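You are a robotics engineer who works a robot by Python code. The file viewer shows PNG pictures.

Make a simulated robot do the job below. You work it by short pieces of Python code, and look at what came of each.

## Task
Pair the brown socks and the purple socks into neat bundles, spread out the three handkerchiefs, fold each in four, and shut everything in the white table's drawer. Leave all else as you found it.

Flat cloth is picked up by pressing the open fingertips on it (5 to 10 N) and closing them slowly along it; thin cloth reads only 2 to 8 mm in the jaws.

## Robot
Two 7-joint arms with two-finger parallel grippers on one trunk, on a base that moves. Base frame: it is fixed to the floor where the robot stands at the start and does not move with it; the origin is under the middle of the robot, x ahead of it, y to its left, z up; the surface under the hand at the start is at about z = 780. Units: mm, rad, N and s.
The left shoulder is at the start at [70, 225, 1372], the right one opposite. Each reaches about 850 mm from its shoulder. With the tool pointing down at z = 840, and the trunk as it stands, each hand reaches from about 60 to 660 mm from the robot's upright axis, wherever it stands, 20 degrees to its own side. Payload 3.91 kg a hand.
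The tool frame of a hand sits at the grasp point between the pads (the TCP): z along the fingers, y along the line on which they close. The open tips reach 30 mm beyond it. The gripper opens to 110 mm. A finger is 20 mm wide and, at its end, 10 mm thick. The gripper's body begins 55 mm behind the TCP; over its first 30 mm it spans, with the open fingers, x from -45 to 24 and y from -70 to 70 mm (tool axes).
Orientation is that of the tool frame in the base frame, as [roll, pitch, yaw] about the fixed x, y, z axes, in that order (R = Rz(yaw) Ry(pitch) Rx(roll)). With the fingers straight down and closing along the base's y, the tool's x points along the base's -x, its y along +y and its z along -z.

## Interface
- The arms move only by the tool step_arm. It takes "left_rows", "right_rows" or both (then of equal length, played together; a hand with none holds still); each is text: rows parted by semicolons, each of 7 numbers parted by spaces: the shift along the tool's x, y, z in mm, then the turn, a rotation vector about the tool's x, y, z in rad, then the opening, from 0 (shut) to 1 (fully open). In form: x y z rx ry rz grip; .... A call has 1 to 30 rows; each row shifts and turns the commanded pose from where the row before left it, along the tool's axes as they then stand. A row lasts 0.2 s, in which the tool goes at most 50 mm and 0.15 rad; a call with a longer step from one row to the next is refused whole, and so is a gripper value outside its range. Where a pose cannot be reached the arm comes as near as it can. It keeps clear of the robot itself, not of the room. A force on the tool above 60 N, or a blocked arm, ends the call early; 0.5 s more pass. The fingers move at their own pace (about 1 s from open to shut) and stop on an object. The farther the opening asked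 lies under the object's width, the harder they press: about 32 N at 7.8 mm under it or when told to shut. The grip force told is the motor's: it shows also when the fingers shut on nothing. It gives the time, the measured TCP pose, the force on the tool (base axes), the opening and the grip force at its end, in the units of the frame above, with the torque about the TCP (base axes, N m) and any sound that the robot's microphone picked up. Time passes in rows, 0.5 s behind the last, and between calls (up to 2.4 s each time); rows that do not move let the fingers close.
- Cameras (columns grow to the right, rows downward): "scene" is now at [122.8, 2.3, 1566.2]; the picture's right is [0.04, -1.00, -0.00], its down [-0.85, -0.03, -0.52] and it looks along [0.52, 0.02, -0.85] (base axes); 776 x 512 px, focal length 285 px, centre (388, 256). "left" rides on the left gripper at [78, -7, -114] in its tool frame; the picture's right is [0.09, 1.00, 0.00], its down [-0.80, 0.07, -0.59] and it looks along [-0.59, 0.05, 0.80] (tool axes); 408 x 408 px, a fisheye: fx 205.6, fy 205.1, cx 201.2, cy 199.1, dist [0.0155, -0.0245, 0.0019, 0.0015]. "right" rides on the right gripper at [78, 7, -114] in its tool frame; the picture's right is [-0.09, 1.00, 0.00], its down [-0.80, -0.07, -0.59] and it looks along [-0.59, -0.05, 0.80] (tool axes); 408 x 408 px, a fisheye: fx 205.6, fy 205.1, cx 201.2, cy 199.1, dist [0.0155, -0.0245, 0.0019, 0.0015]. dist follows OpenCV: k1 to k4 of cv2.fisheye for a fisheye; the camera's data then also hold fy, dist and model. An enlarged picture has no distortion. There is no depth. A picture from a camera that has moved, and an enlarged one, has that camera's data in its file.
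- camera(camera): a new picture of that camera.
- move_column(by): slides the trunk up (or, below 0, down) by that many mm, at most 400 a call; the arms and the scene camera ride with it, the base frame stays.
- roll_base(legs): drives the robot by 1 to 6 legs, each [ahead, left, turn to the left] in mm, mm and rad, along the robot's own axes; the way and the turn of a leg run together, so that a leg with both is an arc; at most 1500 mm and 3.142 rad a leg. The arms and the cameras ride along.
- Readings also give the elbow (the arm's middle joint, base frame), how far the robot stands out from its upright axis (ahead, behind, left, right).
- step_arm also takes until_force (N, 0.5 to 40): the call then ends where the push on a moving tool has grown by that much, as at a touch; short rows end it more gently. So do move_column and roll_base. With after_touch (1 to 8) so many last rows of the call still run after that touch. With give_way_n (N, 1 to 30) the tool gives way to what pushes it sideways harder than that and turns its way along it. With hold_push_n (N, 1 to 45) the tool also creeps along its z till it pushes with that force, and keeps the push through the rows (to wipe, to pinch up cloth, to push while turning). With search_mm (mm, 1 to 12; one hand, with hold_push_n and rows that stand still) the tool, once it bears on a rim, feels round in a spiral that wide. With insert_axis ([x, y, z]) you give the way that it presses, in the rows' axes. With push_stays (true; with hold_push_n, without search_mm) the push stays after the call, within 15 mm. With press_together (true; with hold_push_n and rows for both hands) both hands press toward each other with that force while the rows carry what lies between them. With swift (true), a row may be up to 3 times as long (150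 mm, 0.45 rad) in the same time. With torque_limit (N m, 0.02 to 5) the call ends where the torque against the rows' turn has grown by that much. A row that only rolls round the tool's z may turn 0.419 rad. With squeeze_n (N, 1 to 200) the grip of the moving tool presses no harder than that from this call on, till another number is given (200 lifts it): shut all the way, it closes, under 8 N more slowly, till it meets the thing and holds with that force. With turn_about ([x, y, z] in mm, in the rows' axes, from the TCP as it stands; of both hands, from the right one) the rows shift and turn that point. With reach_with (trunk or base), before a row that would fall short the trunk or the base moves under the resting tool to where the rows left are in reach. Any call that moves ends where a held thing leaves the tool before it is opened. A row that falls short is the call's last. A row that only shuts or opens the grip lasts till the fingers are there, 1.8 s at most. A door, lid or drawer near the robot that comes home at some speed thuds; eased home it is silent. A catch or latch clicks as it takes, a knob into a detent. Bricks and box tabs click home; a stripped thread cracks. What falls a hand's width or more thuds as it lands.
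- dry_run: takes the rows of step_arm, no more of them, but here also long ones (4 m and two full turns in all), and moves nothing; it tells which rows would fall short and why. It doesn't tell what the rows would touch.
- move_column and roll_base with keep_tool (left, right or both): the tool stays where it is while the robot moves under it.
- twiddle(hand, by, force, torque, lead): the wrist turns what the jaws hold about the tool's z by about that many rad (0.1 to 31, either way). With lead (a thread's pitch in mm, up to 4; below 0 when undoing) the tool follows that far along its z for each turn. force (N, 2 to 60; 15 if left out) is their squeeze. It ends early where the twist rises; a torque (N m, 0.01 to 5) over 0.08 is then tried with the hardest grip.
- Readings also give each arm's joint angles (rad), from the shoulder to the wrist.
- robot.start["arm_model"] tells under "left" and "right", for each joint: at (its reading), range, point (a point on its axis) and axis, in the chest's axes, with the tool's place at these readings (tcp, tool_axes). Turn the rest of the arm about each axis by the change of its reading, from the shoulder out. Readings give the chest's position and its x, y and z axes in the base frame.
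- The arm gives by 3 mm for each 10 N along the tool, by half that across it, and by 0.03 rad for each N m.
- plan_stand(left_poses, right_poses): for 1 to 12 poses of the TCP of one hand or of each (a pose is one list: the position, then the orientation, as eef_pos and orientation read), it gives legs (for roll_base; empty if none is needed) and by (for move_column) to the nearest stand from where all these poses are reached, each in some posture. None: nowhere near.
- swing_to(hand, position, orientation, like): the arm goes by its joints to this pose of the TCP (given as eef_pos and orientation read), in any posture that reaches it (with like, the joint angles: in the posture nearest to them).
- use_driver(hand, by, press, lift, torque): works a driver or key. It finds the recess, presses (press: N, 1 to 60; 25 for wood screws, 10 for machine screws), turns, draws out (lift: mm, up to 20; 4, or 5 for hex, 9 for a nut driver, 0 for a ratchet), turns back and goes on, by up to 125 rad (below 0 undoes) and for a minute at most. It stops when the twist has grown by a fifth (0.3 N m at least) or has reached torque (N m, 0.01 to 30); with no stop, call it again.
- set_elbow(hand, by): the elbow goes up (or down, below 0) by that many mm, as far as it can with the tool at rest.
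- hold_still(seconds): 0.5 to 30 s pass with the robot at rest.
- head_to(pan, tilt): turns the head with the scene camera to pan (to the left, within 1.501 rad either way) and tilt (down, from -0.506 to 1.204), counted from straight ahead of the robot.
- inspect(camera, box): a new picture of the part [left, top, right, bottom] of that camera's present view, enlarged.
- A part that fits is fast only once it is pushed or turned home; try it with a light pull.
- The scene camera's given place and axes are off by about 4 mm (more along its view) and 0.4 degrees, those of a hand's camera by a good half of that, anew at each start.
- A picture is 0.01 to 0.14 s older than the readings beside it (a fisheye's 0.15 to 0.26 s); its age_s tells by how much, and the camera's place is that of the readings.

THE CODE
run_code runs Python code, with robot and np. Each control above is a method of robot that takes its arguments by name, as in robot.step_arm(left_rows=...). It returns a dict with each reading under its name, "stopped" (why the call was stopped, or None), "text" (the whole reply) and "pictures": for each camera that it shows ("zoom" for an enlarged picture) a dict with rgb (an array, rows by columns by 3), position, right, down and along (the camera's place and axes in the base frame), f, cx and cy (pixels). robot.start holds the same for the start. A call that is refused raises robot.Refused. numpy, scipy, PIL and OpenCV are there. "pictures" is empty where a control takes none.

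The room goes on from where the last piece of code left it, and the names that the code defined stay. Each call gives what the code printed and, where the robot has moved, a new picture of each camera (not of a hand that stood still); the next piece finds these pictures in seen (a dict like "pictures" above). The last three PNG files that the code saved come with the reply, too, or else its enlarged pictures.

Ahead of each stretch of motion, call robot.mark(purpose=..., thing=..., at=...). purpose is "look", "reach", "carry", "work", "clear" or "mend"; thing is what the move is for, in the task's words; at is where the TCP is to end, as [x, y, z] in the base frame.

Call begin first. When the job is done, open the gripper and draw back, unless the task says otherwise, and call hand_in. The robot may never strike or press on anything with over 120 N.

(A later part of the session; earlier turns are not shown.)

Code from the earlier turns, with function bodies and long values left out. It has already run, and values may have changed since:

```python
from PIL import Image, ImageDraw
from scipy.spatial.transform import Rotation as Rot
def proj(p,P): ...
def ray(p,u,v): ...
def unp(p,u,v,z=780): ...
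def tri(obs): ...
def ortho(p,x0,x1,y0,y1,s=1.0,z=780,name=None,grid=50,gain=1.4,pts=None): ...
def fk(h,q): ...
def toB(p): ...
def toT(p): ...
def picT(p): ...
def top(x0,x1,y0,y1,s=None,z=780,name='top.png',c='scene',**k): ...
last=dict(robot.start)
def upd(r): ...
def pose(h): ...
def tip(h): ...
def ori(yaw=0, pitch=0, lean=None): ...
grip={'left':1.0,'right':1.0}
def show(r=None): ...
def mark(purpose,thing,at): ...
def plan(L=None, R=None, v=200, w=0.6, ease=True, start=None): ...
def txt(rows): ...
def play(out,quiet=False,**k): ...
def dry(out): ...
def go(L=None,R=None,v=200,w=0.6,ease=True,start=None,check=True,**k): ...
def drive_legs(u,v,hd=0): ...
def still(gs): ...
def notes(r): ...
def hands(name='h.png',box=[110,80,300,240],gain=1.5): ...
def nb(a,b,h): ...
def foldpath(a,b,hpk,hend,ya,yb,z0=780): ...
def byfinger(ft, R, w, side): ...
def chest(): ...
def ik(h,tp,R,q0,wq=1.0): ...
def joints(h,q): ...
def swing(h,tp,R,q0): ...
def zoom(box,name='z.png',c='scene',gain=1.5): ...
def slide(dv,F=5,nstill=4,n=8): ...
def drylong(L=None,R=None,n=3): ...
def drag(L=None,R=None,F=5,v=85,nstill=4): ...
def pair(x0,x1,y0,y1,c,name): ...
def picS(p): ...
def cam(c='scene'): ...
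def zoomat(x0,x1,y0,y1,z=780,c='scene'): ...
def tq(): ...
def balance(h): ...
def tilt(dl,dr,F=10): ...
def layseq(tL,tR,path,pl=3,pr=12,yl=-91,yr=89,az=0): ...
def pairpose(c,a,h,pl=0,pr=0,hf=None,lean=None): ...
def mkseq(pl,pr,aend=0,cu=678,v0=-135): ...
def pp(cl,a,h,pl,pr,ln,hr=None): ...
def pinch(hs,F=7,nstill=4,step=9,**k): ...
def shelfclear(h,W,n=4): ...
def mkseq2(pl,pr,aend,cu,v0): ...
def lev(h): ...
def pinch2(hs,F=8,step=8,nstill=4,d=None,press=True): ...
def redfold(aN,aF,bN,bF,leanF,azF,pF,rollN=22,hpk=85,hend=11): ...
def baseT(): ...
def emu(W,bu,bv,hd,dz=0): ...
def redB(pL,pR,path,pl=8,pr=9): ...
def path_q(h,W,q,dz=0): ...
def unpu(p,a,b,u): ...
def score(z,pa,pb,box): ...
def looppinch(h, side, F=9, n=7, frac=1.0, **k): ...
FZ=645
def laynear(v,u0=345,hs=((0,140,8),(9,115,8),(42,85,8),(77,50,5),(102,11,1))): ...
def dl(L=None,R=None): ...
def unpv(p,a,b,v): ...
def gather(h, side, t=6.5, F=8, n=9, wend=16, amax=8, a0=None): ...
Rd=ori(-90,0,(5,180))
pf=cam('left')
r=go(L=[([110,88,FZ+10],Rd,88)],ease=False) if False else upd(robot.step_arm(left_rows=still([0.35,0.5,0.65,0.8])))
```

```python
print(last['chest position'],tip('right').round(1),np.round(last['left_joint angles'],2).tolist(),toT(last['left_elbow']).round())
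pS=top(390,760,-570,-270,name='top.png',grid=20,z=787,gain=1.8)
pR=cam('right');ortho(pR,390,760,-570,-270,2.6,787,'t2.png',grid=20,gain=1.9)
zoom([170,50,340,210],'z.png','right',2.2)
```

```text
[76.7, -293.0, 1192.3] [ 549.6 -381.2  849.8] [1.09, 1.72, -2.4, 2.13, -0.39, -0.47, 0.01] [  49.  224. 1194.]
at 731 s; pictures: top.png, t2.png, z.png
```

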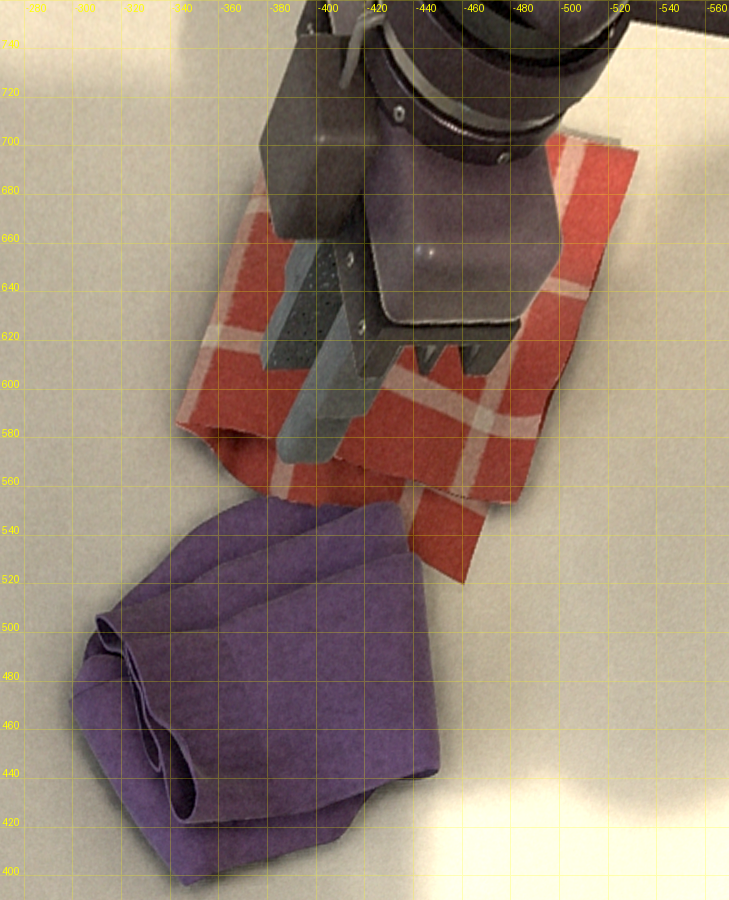

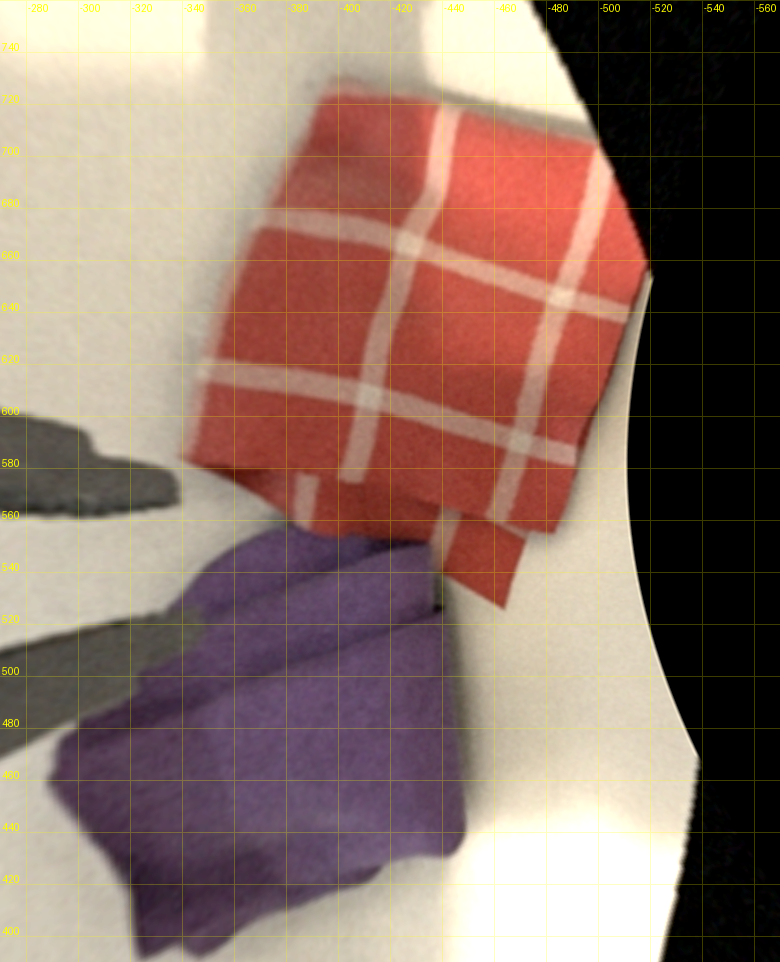

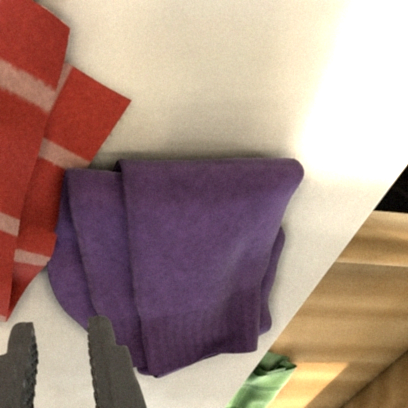

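```python
RL=ori(-75,0,(3,15));RR=ori(77,0,(1.1,167))
tr=tip('right');Rr0=pose('right')[1]
WL=[([112,88,760],Rd,88),([250,40,840],ori(-88),92),([400,-200,855],ori(-80),100),([450,-372,842],RL,104),([454,-379.5,824],RL,104)]
WR=[(tr,Rr0,24),([570,-395,850],ori(95),32),([650,-440,845],ori(85),50),([686,-456,820],RR,58),([689,-457.5,803],RR,58)]
out=plan(L=WL,R=WR,v=[160,220,240,200,100],w=0.7);t_=dry(out)
print(dl(WL+[([454,-379.5,783],RL),([494,-369,783],ori(-75,0,(8,15))),([490,-368,865],ori(-75,0,(14,0)))],WR+[([690,-457.5,781],RR),([664,-451.6,781],RR),([630,-440,920],ori(77,0,(8,167)))]))
shelfclear('right',WR[2:]+[([664,-451.6,781],RR),([630,-440,920],ori(77,0,(8,167)))])
```

```text
dry(22): left hand would fall short: row 7, 8, 9, 10, 11, 12, 13, 14, 15, 16, 17, 18, 19, 20 (row 7: joint 4, 5 at its end (1 is at the shoulder); short by 48.0 mm and 0.017 rad; another posture of the arm reaches the last pose; with reach_with the robot looks for a place from which the rows are in reach)
left hand would fall short: row 2, 3, 4 (row 2: joint 4, 5 at its end (1 is at the shoulder); short by 72.0 mm and 0.035 rad; another posture of the arm reaches the last pose; with reach_with the robot looks for a place from which
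   right elbow [ 415. -595. 1193.] elbow-shelf 294 forearm-shelf 135 err 0.0
   right elbow [ 422. -543. 1173.] elbow-shelf 291 forearm-shelf 137 err 0.0
   right elbow [ 422. -531. 1161.] elbow-shelf 293 forearm-shelf 154 err 0.0
   right elbow [ 418. -566. 1156.] elbow-shelf 296 forearm-shelf 171 err 0.0
   right elbow [ 412. -579. 1251.] elbow-shelf 287 forearm-shelf 77 err 0.0
at 731 s; pictures: scene
```

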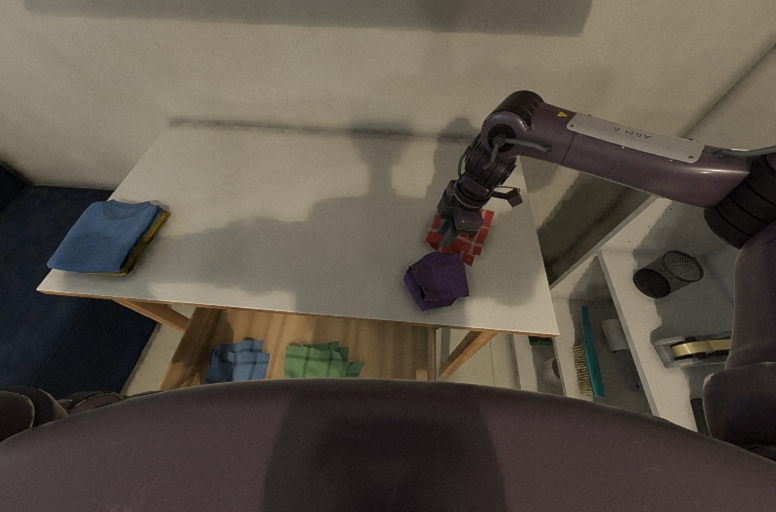

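```python
cands={
 'a':[([130,95,720],ori(-90),88),([290,120,825],ori(-88),92),([450,0,850],ori(-84),96),([470,-230,852],ori(-78),100),([456,-372,842],RL,104),([454,-379.5,824],RL,104)],
 'b':[([130,95,720],ori(-90),88),([290,110,825],ori(-88,10),92),([440,-40,850],ori(-84,18),96),([465,-240,852],ori(-78,12),100),([456,-372,842],RL,104),([454,-379.5,824],RL,104)],
 'c':[([125,90,720],ori(-90),88),([270,70,820],ori(-88,20),92),([400,-80,850],ori(-84,28),96),([450,-260,852],ori(-78,15),100),([455,-372,842],RL,104),([454,-379.5,824],RL,104)]}
for k,W in cands.items():
    print(k);t_=dry(plan(L=W,v=[160,220,240,240,200,100],w=0.7))
    print(dl(W+[([454,-379.5,783],RL),([494,-369,783],ori(-75,0,(8,15))),([490,-368,865],ori(-75,0,(14,0)))]))
```

```text
a
dry(25): every row is in reach
left hand would fall short: row 8 (row 8: the arm would meet the other arm; short by 22.0 mm and 0.052 rad; another posture of the arm reaches the last pose; with reach_with the robot looks for a place from which the rows are in r
b
dry(23): every row is in reach
left hand would fall short: row 8 (row 8: the arm would meet the other arm; short by 22.0 mm and 0.052 rad; another posture of the arm reaches the last pose; with reach_with the robot looks for a place from which the rows are in r
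c
dry(21): every row is in reach
left hand would fall short: row 8 (row 8: the arm would meet the other arm; short by 22.0 mm and 0.052 rad; another posture of the arm reaches the last pose; with reach_with the robot looks for a place from which the rows are in r
at 731 s; pictures: scene
```

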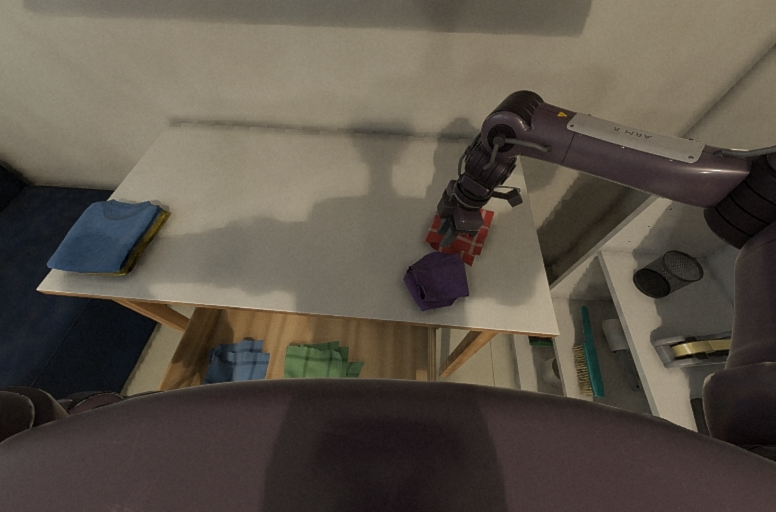

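```python
WL=cands['c']
WR=[(tr,Rr0,24),([560,-388,850],ori(98),28),([615,-420,848],ori(90),42),([668,-448,835],ori(81),54),([686,-456,817],RR,58),([689,-457.5,803],RR,58)]
out=plan(L=WL,R=WR,v=[160,220,240,240,200,100],w=0.7);t_=dry(out)
t2=dl(WL+[([454,-379.5,783],RL),([494,-369,783],ori(-75,0,(8,15))),([490,-368,865],ori(-75,0,(14,0)))],WR+[([690,-457.5,781],RR),([664,-451.6,781],RR),([636,-440,915],ori(77,0,(4,167)))]);print(t2)
if 'fall short' not in t_:
    mark('reach','purple socks and red handkerchief',[454,-380,813])
    r=play(out)
    print(tip('left').round(1),tip('right').round(1),lev('left'),lev('right'))
    pl=cam('left');pR=cam('right')
    ortho(pl,380,600,-480,-270,4,790,'top.png',grid=20,gain=1.9,pts=[tip('left')[:2]+s*52*pose('left')[1][:2,1] for s in (1,-1)])
    ortho(pR,540,760,-560,-340,4,786,'t2.png',grid=20,gain=1.9,pts=[tip('right')[:2]+s*29*pose('right')[1][:2,1] for s in (1,-1)])
```

```text
dry(21): every row is in reach
every row is in reach
[ 455.1 -379.6  823. ] [ 689.1 -457.8  802.9] 3.19 1.18
at 736 s; pictures: scene, right, left, top.png, t2.png
```

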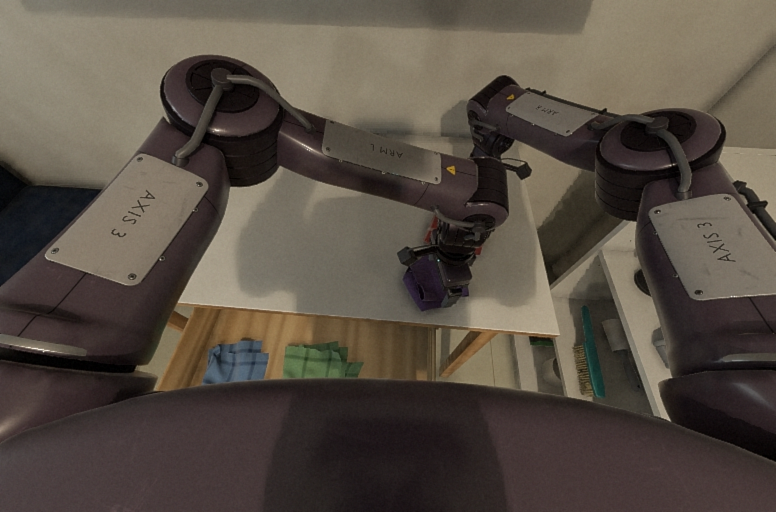

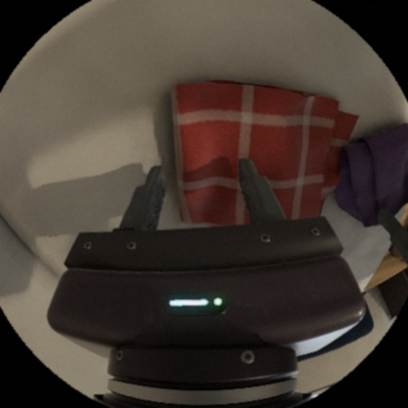

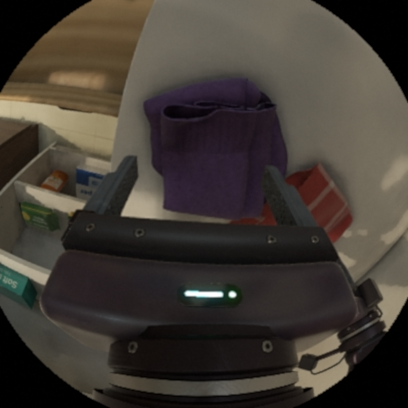

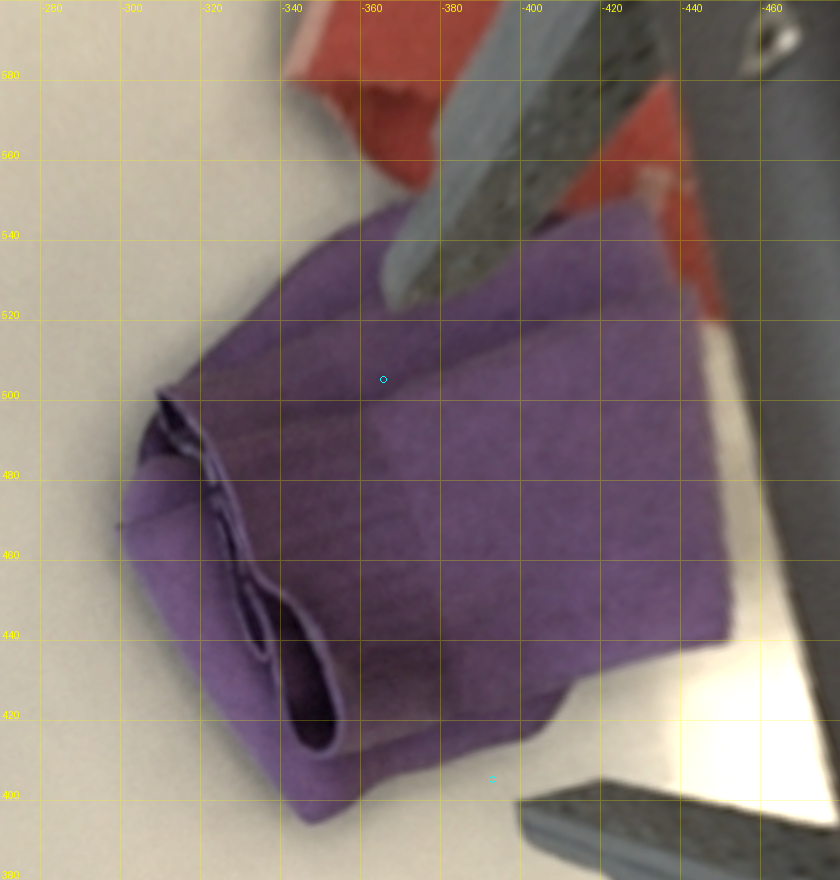

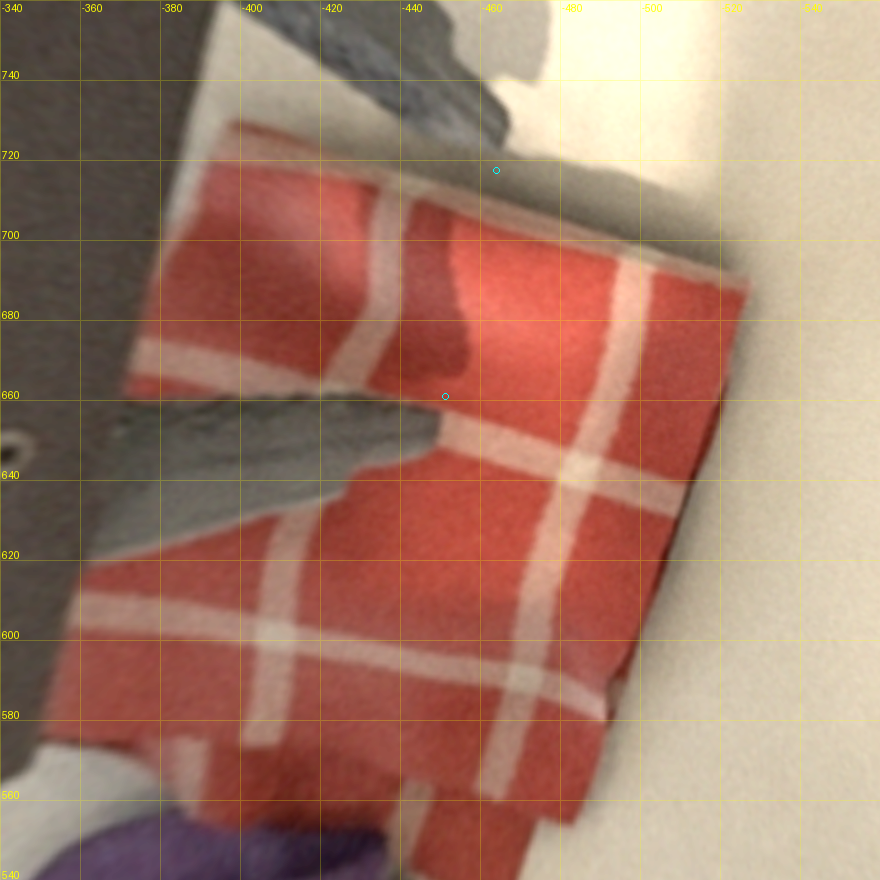

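```python
r=go(L=[([455,-379,793],RL,104)],R=[([684,-456.5,787],RR,58)],v=80)
T0={h:np.array(last[h+'_wrist_torque']) for h in ('left','right')}
r=upd(robot.step_arm(left_rows=still([grip['left']]*6),right_rows=still([grip['right']]*6),hold_push_n=9,push_stays=True));notes(r)
for h in ('left','right'):
    print(h,tip(h).round(1),lev(h),last[h+'_contact_force'],np.round(pose(h)[1].T@toT(np.array(last[h+'_wrist_torque'])-T0[h]),2).tolist())
hands(box=[90,60,320,230],gain=2.0)
```

```text
left [ 455.1 -378.6  783.9] 3.07 [-1.2, 0.8, 6.7] [-0.17, -0.16, 0.02]
right [ 683.9 -456.5  781.5] 1.52 [2.1, 0.7, 9.1] [-0.2, 0.06, -0.12]
at 740 s; pictures: scene, right, left, h.png
```

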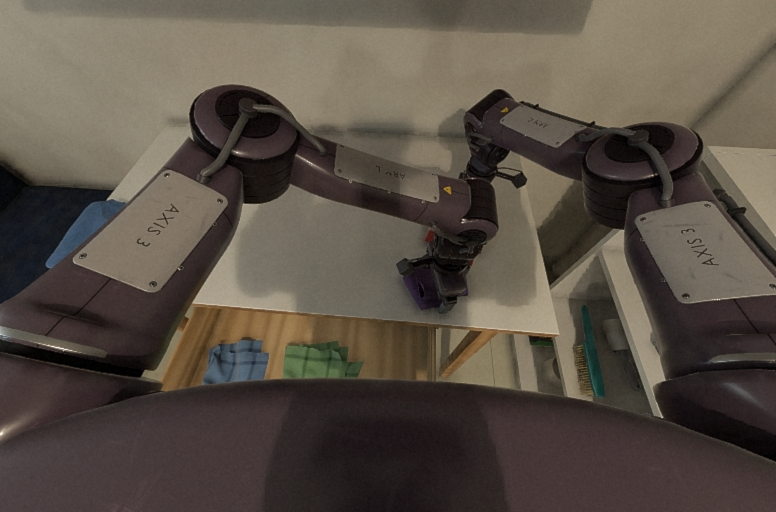

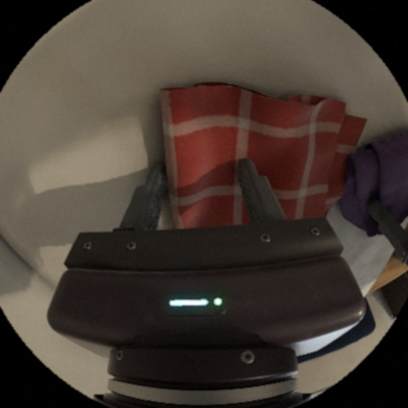

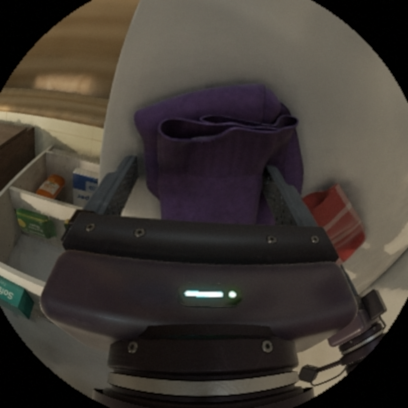

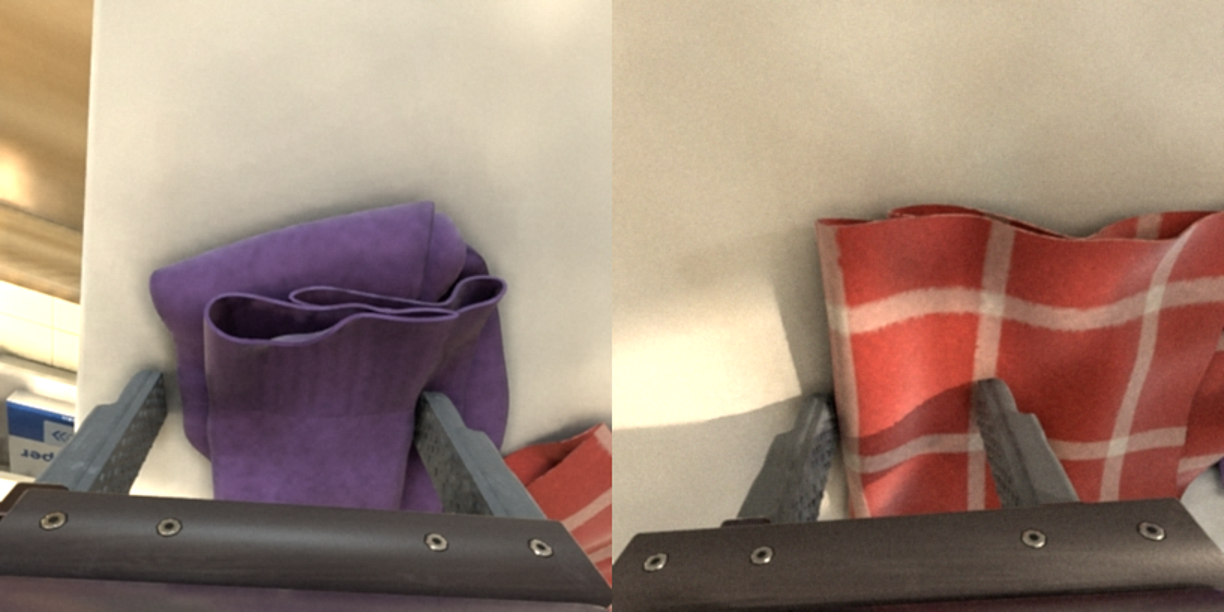

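```python
rl=gather('left',+1,t=6.5,n=9,a0=3.0)
g=grip['right'];gs=np.linspace(g,0,8)[1:]
rr=[np.r_[np.zeros(6),g]]*2+[np.r_[0,(58-6)/2/7,0,0,0,0,x] for x in gs]+[np.zeros(7)]*2
print(len(rl),len(rr))
mark('work','purple socks and red handkerchief',[494,-369,813])
r=upd(robot.step_arm(left_rows=txt(rl),right_rows=txt(rr),hold_push_n=9));grip['left']=grip['right']=0.;notes(r)
for h in ('left','right'): print(h,tip(h).round(1),lev(h),last[h+'_grip_width'],last[h+'_finger_force'],last[h+'_contact_force'])
hands(box=[90,50,350,240],gain=2.0)
```

```text
11 11
left [ 497.6 -367.9  785.1] 8.0 13.9 31.9 [-1.7, 1.0, 8.8]
right [ 659.6 -450.2  782.2] 0.72 7.4 22.5 [1.8, 1.0, 8.8]
at 743 s; pictures: scene, right, left, h.png
```

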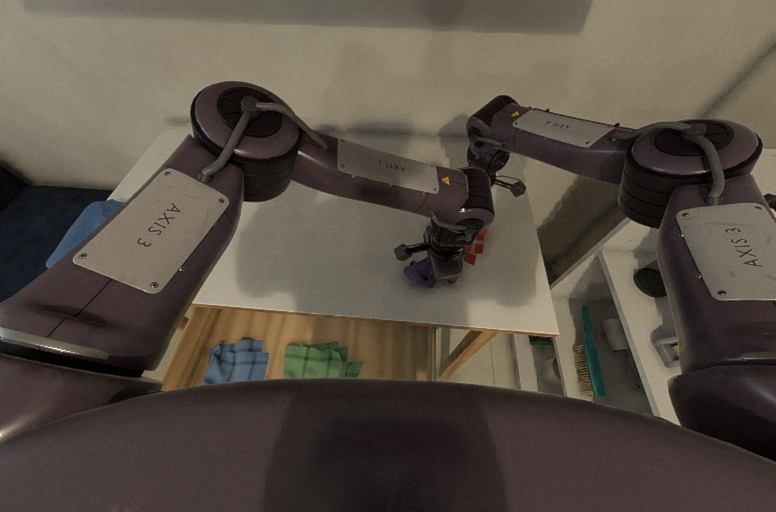

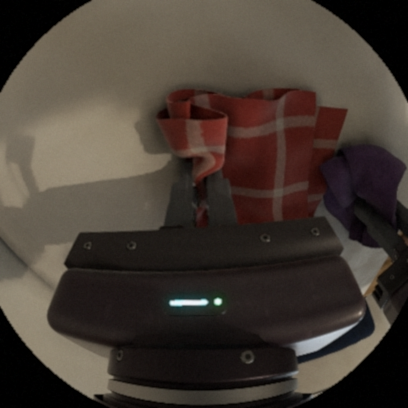

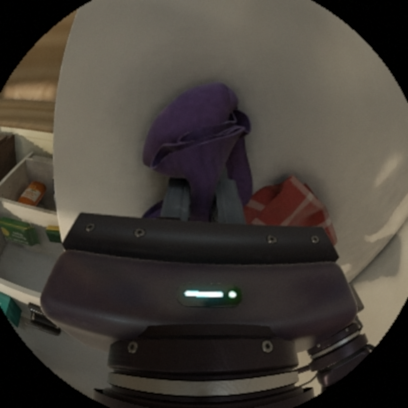

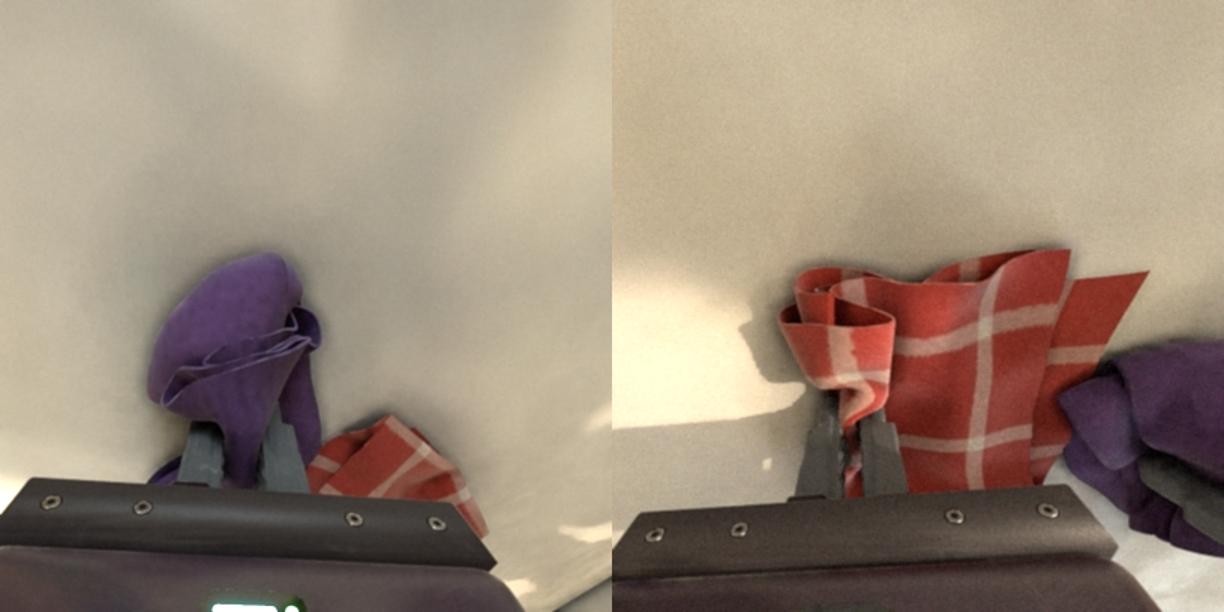

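```python
r=upd(robot.step_arm(right_rows=still([0.]*5),squeeze_n=25));notes(r)
for h in ('left','right'): print(h,tip(h).round(1),lev(h),last[h+'_grip_width'],last[h+'_finger_force'],last[h+'_contact_force'])
pR=zoom([140,70,280,210],'z.png','right',2.2)
```

```text
left [ 497.6 -367.8  785.1] 8.0 13.9 32.6 [-1.9, 1.2, 8.8]
right [ 659.1 -450.1  782.2] 0.78 2.8 31.9 [2.2, 0.8, 6.6]
at 744 s; pictures: scene, right, z.png
```

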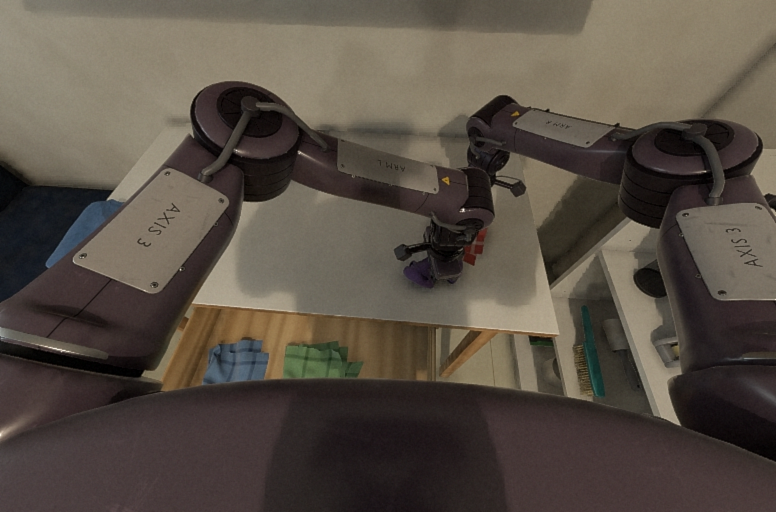

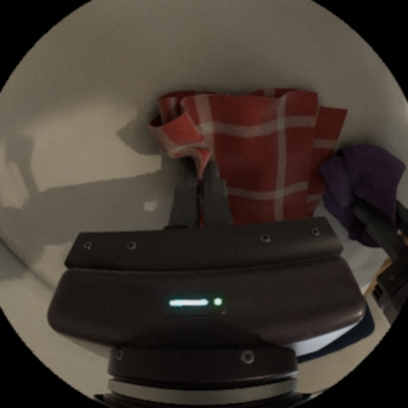

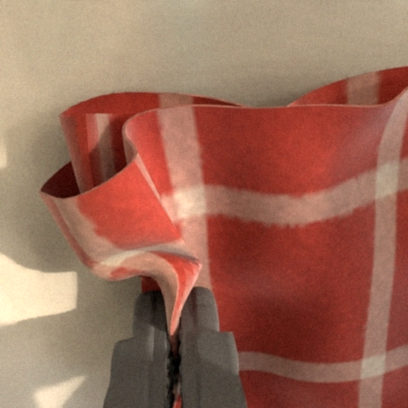

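```python
mark('carry','purple socks and red handkerchief',[125,-90,685])
r=go(L=[([497,-368,814],ori(-75,0,(10,5)),0)],R=[([644,-444,840],ori(76,0,(4,160)),0)],v=70)
for h in ('left','right'): print(h,tip(h).round(1),last[h+'_grip_width'],last[h+'_finger_force'],last[h+'_contact_force'])
hands(box=[90,50,350,240],gain=2.0)
pR=zoom([140,70,280,210],'z.png','right',2.2)
p2=zoom([390,200,520,300],'z2.png','scene',2.0)
```

```text
left [ 498.  -367.2  810.4] 13.6 31.5 [-0.7, 0.7, -2.5]
right [ 644.2 -444.1  835.3] 2.8 31.9 [-0.2, 0.8, 0.3]
at 747 s; pictures: scene, right, left, h.png, z.png, z2.png
```

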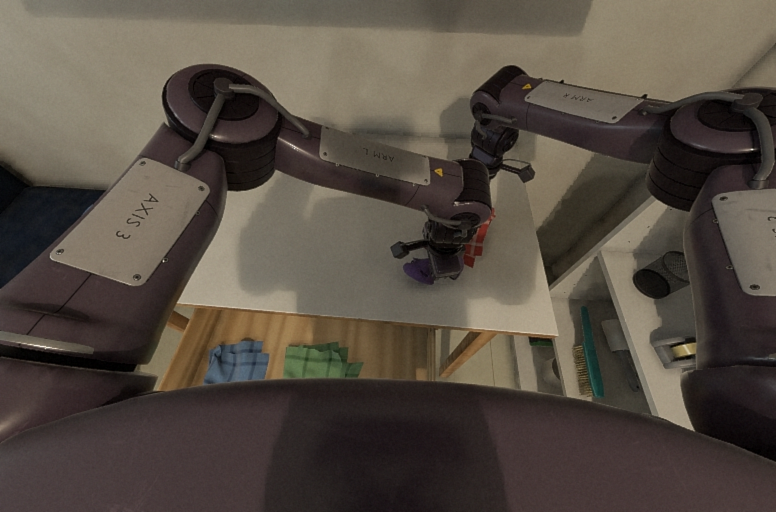

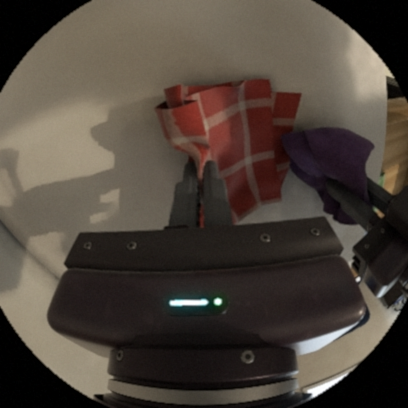

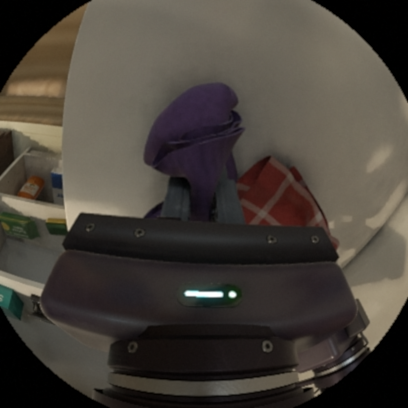

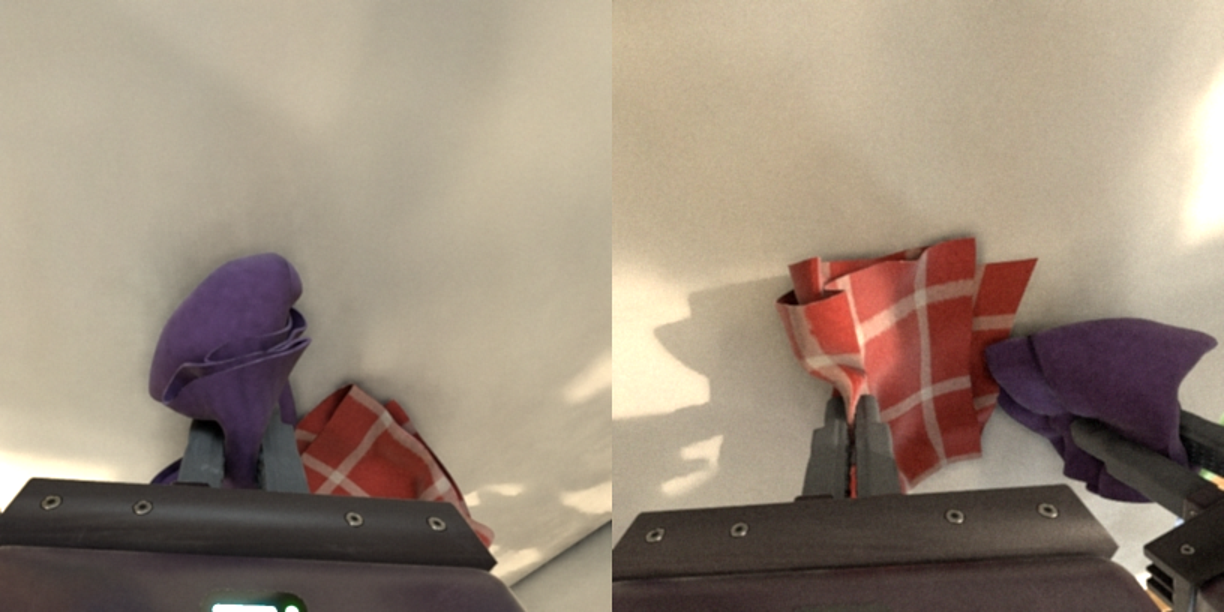

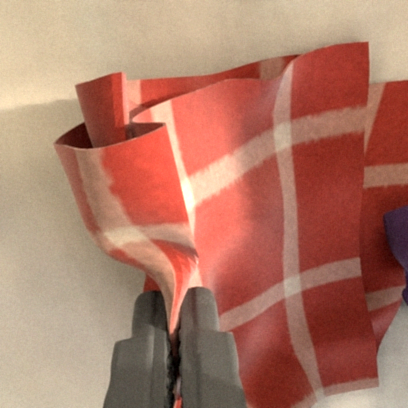

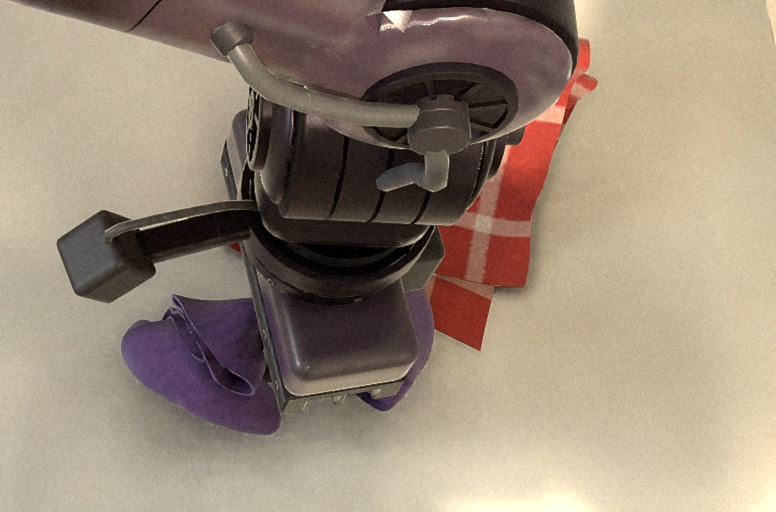

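```python
p2=zoom([465,195,505,255],'z2.png','scene',1.8)
pl=zoom([230,150,340,250],'z3.png','left',2.4)
for a in ((77,85),(120,73),(55,143),(163,124),(368,42)):
    print(a,[ (z,proj(p2,unp(pR,*a,z)).round().tolist()) for z in (785,805,825,845,865)])
```

```text
(77, 85) [(785, [401.0, 247.0]), (805, [425.0, 213.0]), (825, [451.0, 177.0]), (845, [477.0, 140.0]), (865, [506.0, 101.0])]
(120, 73) [(785, [400.0, 285.0]), (805, [425.0, 248.0]), (825, [450.0, 208.0]), (845, [477.0, 167.0]), (865, [506.0, 124.0])]
(55, 143) [(785, [353.0, 206.0]), (805, [381.0, 176.0]), (825, [410.0, 144.0]), (845, [441.0, 110.0]), (865, [474.0, 75.0])]
(163, 124) [(785, [339.0, 302.0]), (805, [369.0, 263.0]), (825, [400.0, 223.0]), (845, [433.0, 180.0]), (865, [467.0, 135.0])]
(368, 42) [(785, [359.0, 503.0]), (805, [388.0, 445.0]), (825, [419.0, 385.0]), (845, [450.0, 322.0]), (865, [483.0, 257.0])]
at 747 s; pictures: z2.png, z3.png
```

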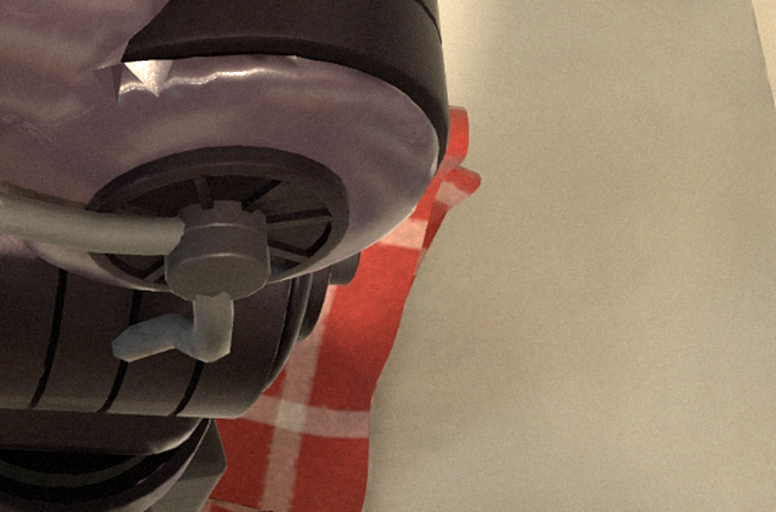

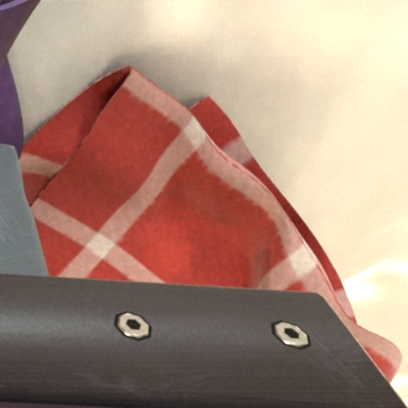

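```python
RLh=ori(-75,0,(10,5));RRh=ori(76,0,(4,160))
LL=[([462,-358,880],RLh,0)];LR=[([606,-434,920],RRh,0)]
shelfclear('right',LR);shelfclear('left',LL)
print(dl(LL,LR))
def rz(a): return Rot.from_euler('z',a,degrees=True).as_matrix()
def pairRL(pR,ang,sep,hL,leanL=10,leanR=4):
    # pR: right tips; ang: turn from the pick-up state; left tips sep away at height hL
    d=rz(ang)@np.array([np.cos(np.radians(152)),np.sin(np.radians(152)),0])
    pL=np.array(pR,float)+sep*d;pL[2]=hL
    return (pL,rz(ang)@ori(-75,0,(leanL,5)),0),(np.array(pR,float),rz(ang)@ori(76,0,(leanR,160)),0)
for (bu,bv,hd) in ((-225,-200,0),(-225,-230,-10),(-200,-200,0),(-225,-180,-15)):
    c,h0=baseT();Q=rz(hd-h0);pR0=np.r_[bu,bv,0]+Q@(np.array(LR[0][0])-np.r_[c,0]);a0=hd-h0
    seq=[pairRL((pR0+[122,-160,815])/2+[0,0,15],(a0-72)/2,162,850),pairRL([122,-160,815],-72,162,775),pairRL([121,-166,780],-72,162,745),pairRL([118,-215,725],-72,166,705),pairRL([116,-280,656],-72,178,657,5,1)]
    print(bu,bv,hd,pR0.round(),dl(LL+emu([s[0] for s in seq],bu,bv,hd),LR+emu([s[1] for s in seq],bu,bv,hd)))
```

```text
right elbow [ 403. -622. 1256.] elbow-shelf 287 forearm-shelf 107 err 0.0
   left elbow [ 396.  -90. 1255.] elbow-shelf 302 forearm-shelf 294 err 0.0
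every row is in reach
-225 -200 0 [ 327. -362.  920.] right hand would fall short: row 3 (row 3: joint 5, 7 at its end (1 is at the shoulder); short by 14.0 mm and 0.052 rad; the last pose is in reach with the trunk moved by 50.0 mm; with reach_with the robot looks for a place from w
-225 -230 -10 [ 291. -485.  920.] every row is in reach
-200 -200 0 [ 352. -362.  920.] right hand would fall short: row 3, 4 (row 3: joint 5, 7 at its end (1 is at the shoulder); short by 29.0 mm and 0.105 rad; another posture of the arm reaches the last pose; with reach_with the robot looks for a place from which t
-225 -180 -15 [ 267. -479.  920.] every row is in reach
at 747 s; pictures: scene
```

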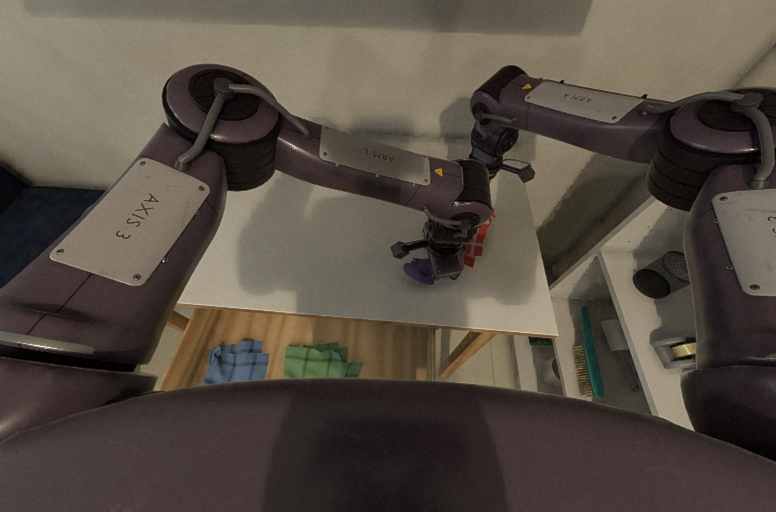

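```python
for (bu,bv,hd) in ((-225,-130,0),(-225,-150,-5),(-225,-150,-10),(-210,-160,-10)):
    c,h0=baseT();Q=rz(hd-h0);pR0=np.r_[bu,bv,0]+Q@(np.array(LR[0][0])-np.r_[c,0]);a0=hd-h0
    seq=[pairRL((pR0+[122,-160,815])/2+[0,0,15],(a0-72)/2,162,850),pairRL([122,-160,815],-72,162,775),pairRL([121,-166,780],-72,162,745),pairRL([118,-215,725],-72,166,705),pairRL([116,-280,656],-72,178,657,5,1)]
    print(bu,bv,hd,pR0.round(),dl(LL+emu([s[0] for s in seq],bu,bv,hd),LR+emu([s[1] for s in seq],bu,bv,hd)))
r=go(L=LL,R=LR,v=85)
for h in ('left','right'): print(h,tip(h).round(1),last[h+'_grip_width'],last[h+'_finger_force'],last[h+'_contact_force'])
hands(box=[90,50,350,240],gain=2.0)
p2=zoom([390,200,520,320],'z2.png','scene',2.0)
```

```text
-225 -130 0 [ 327. -292.  920.] every row is in reach
-225 -150 -5 [ 311. -359.  920.] every row is in reach
-225 -150 -10 [ 291. -405.  920.] every row is in reach
-210 -160 -10 [ 306. -415.  920.] every row is in reach
left [ 461.9 -357.8  879.9] 13.6 31.8 [1.4, 0.8, -2.3]
right [ 605.4 -433.6  919.9] 2.8 32.2 [1.8, 1.0, 0.0]
at 749 s; pictures: scene, right, left, h.png, z2.png
```

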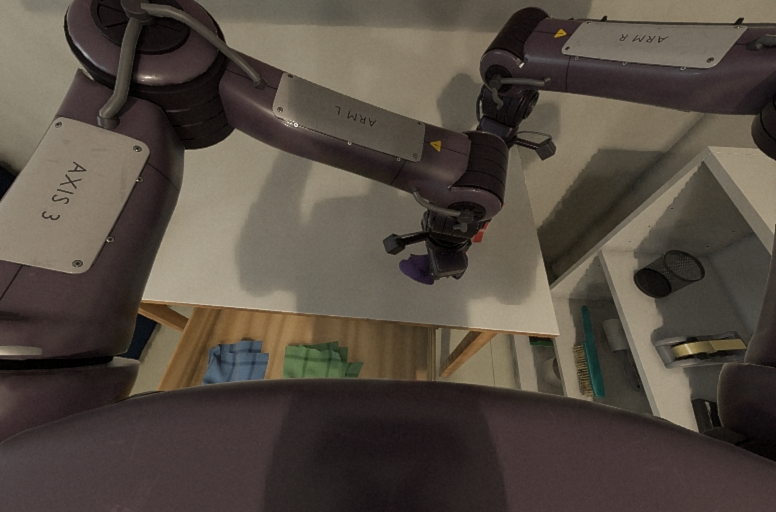

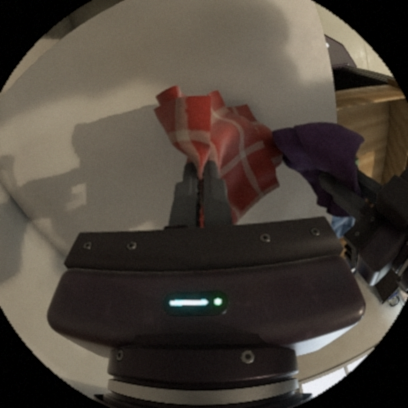

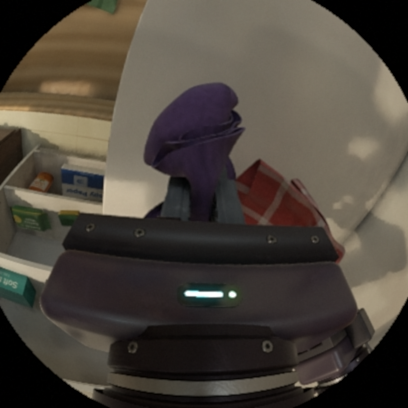

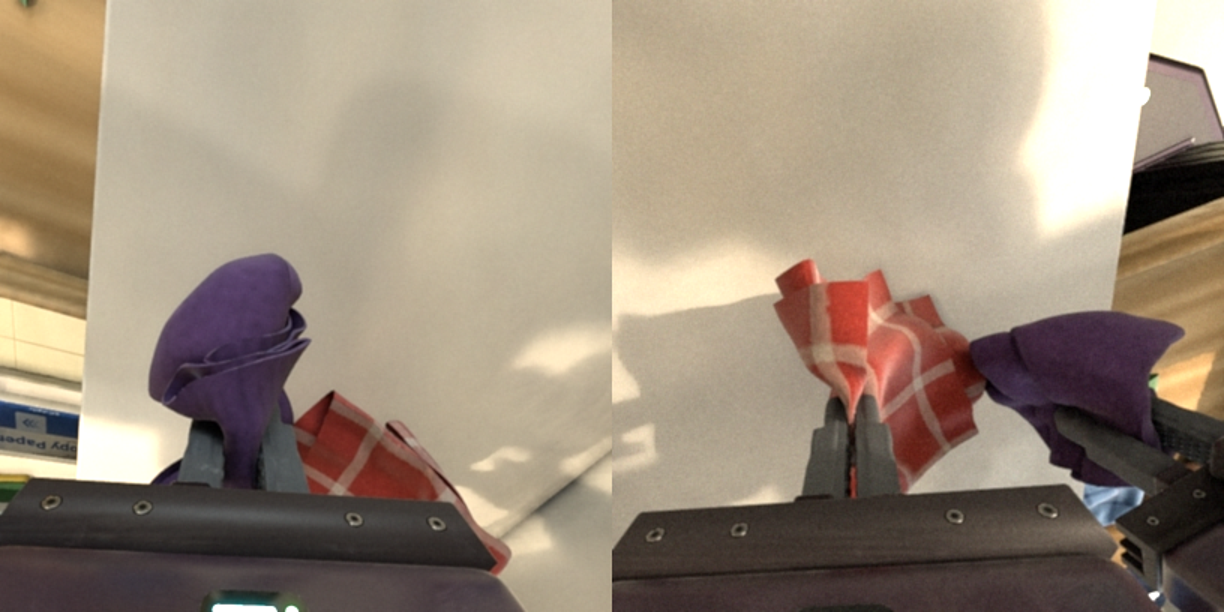

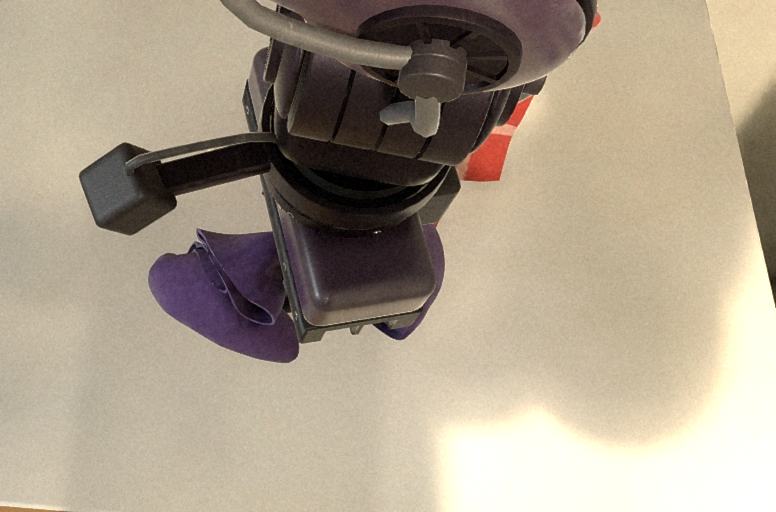

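```python
r=upd(robot.roll_base(legs=drive_legs(-222,-145,np.radians(-4))));notes(r)
print(baseT())
for h in ('left','right'): print(h,tip(h).round(1),last[h+'_grip_width'],last[h+'_finger_force'])
pR=cam('right');Image.fromarray(np.clip(pR['rgb']*1.8,0,255).astype(np.uint8)).resize((1020,1020)).save('r.png')
```

```text
(array([-230.2, -136. ]), np.float64(-4.623769406705744))
left [ 178.1 -250.3  879.5] 13.6 31.7
right [ 310.5 -344.7  920.3] 2.8 31.6
at 759 s; pictures: scene, right, left, r.png
```

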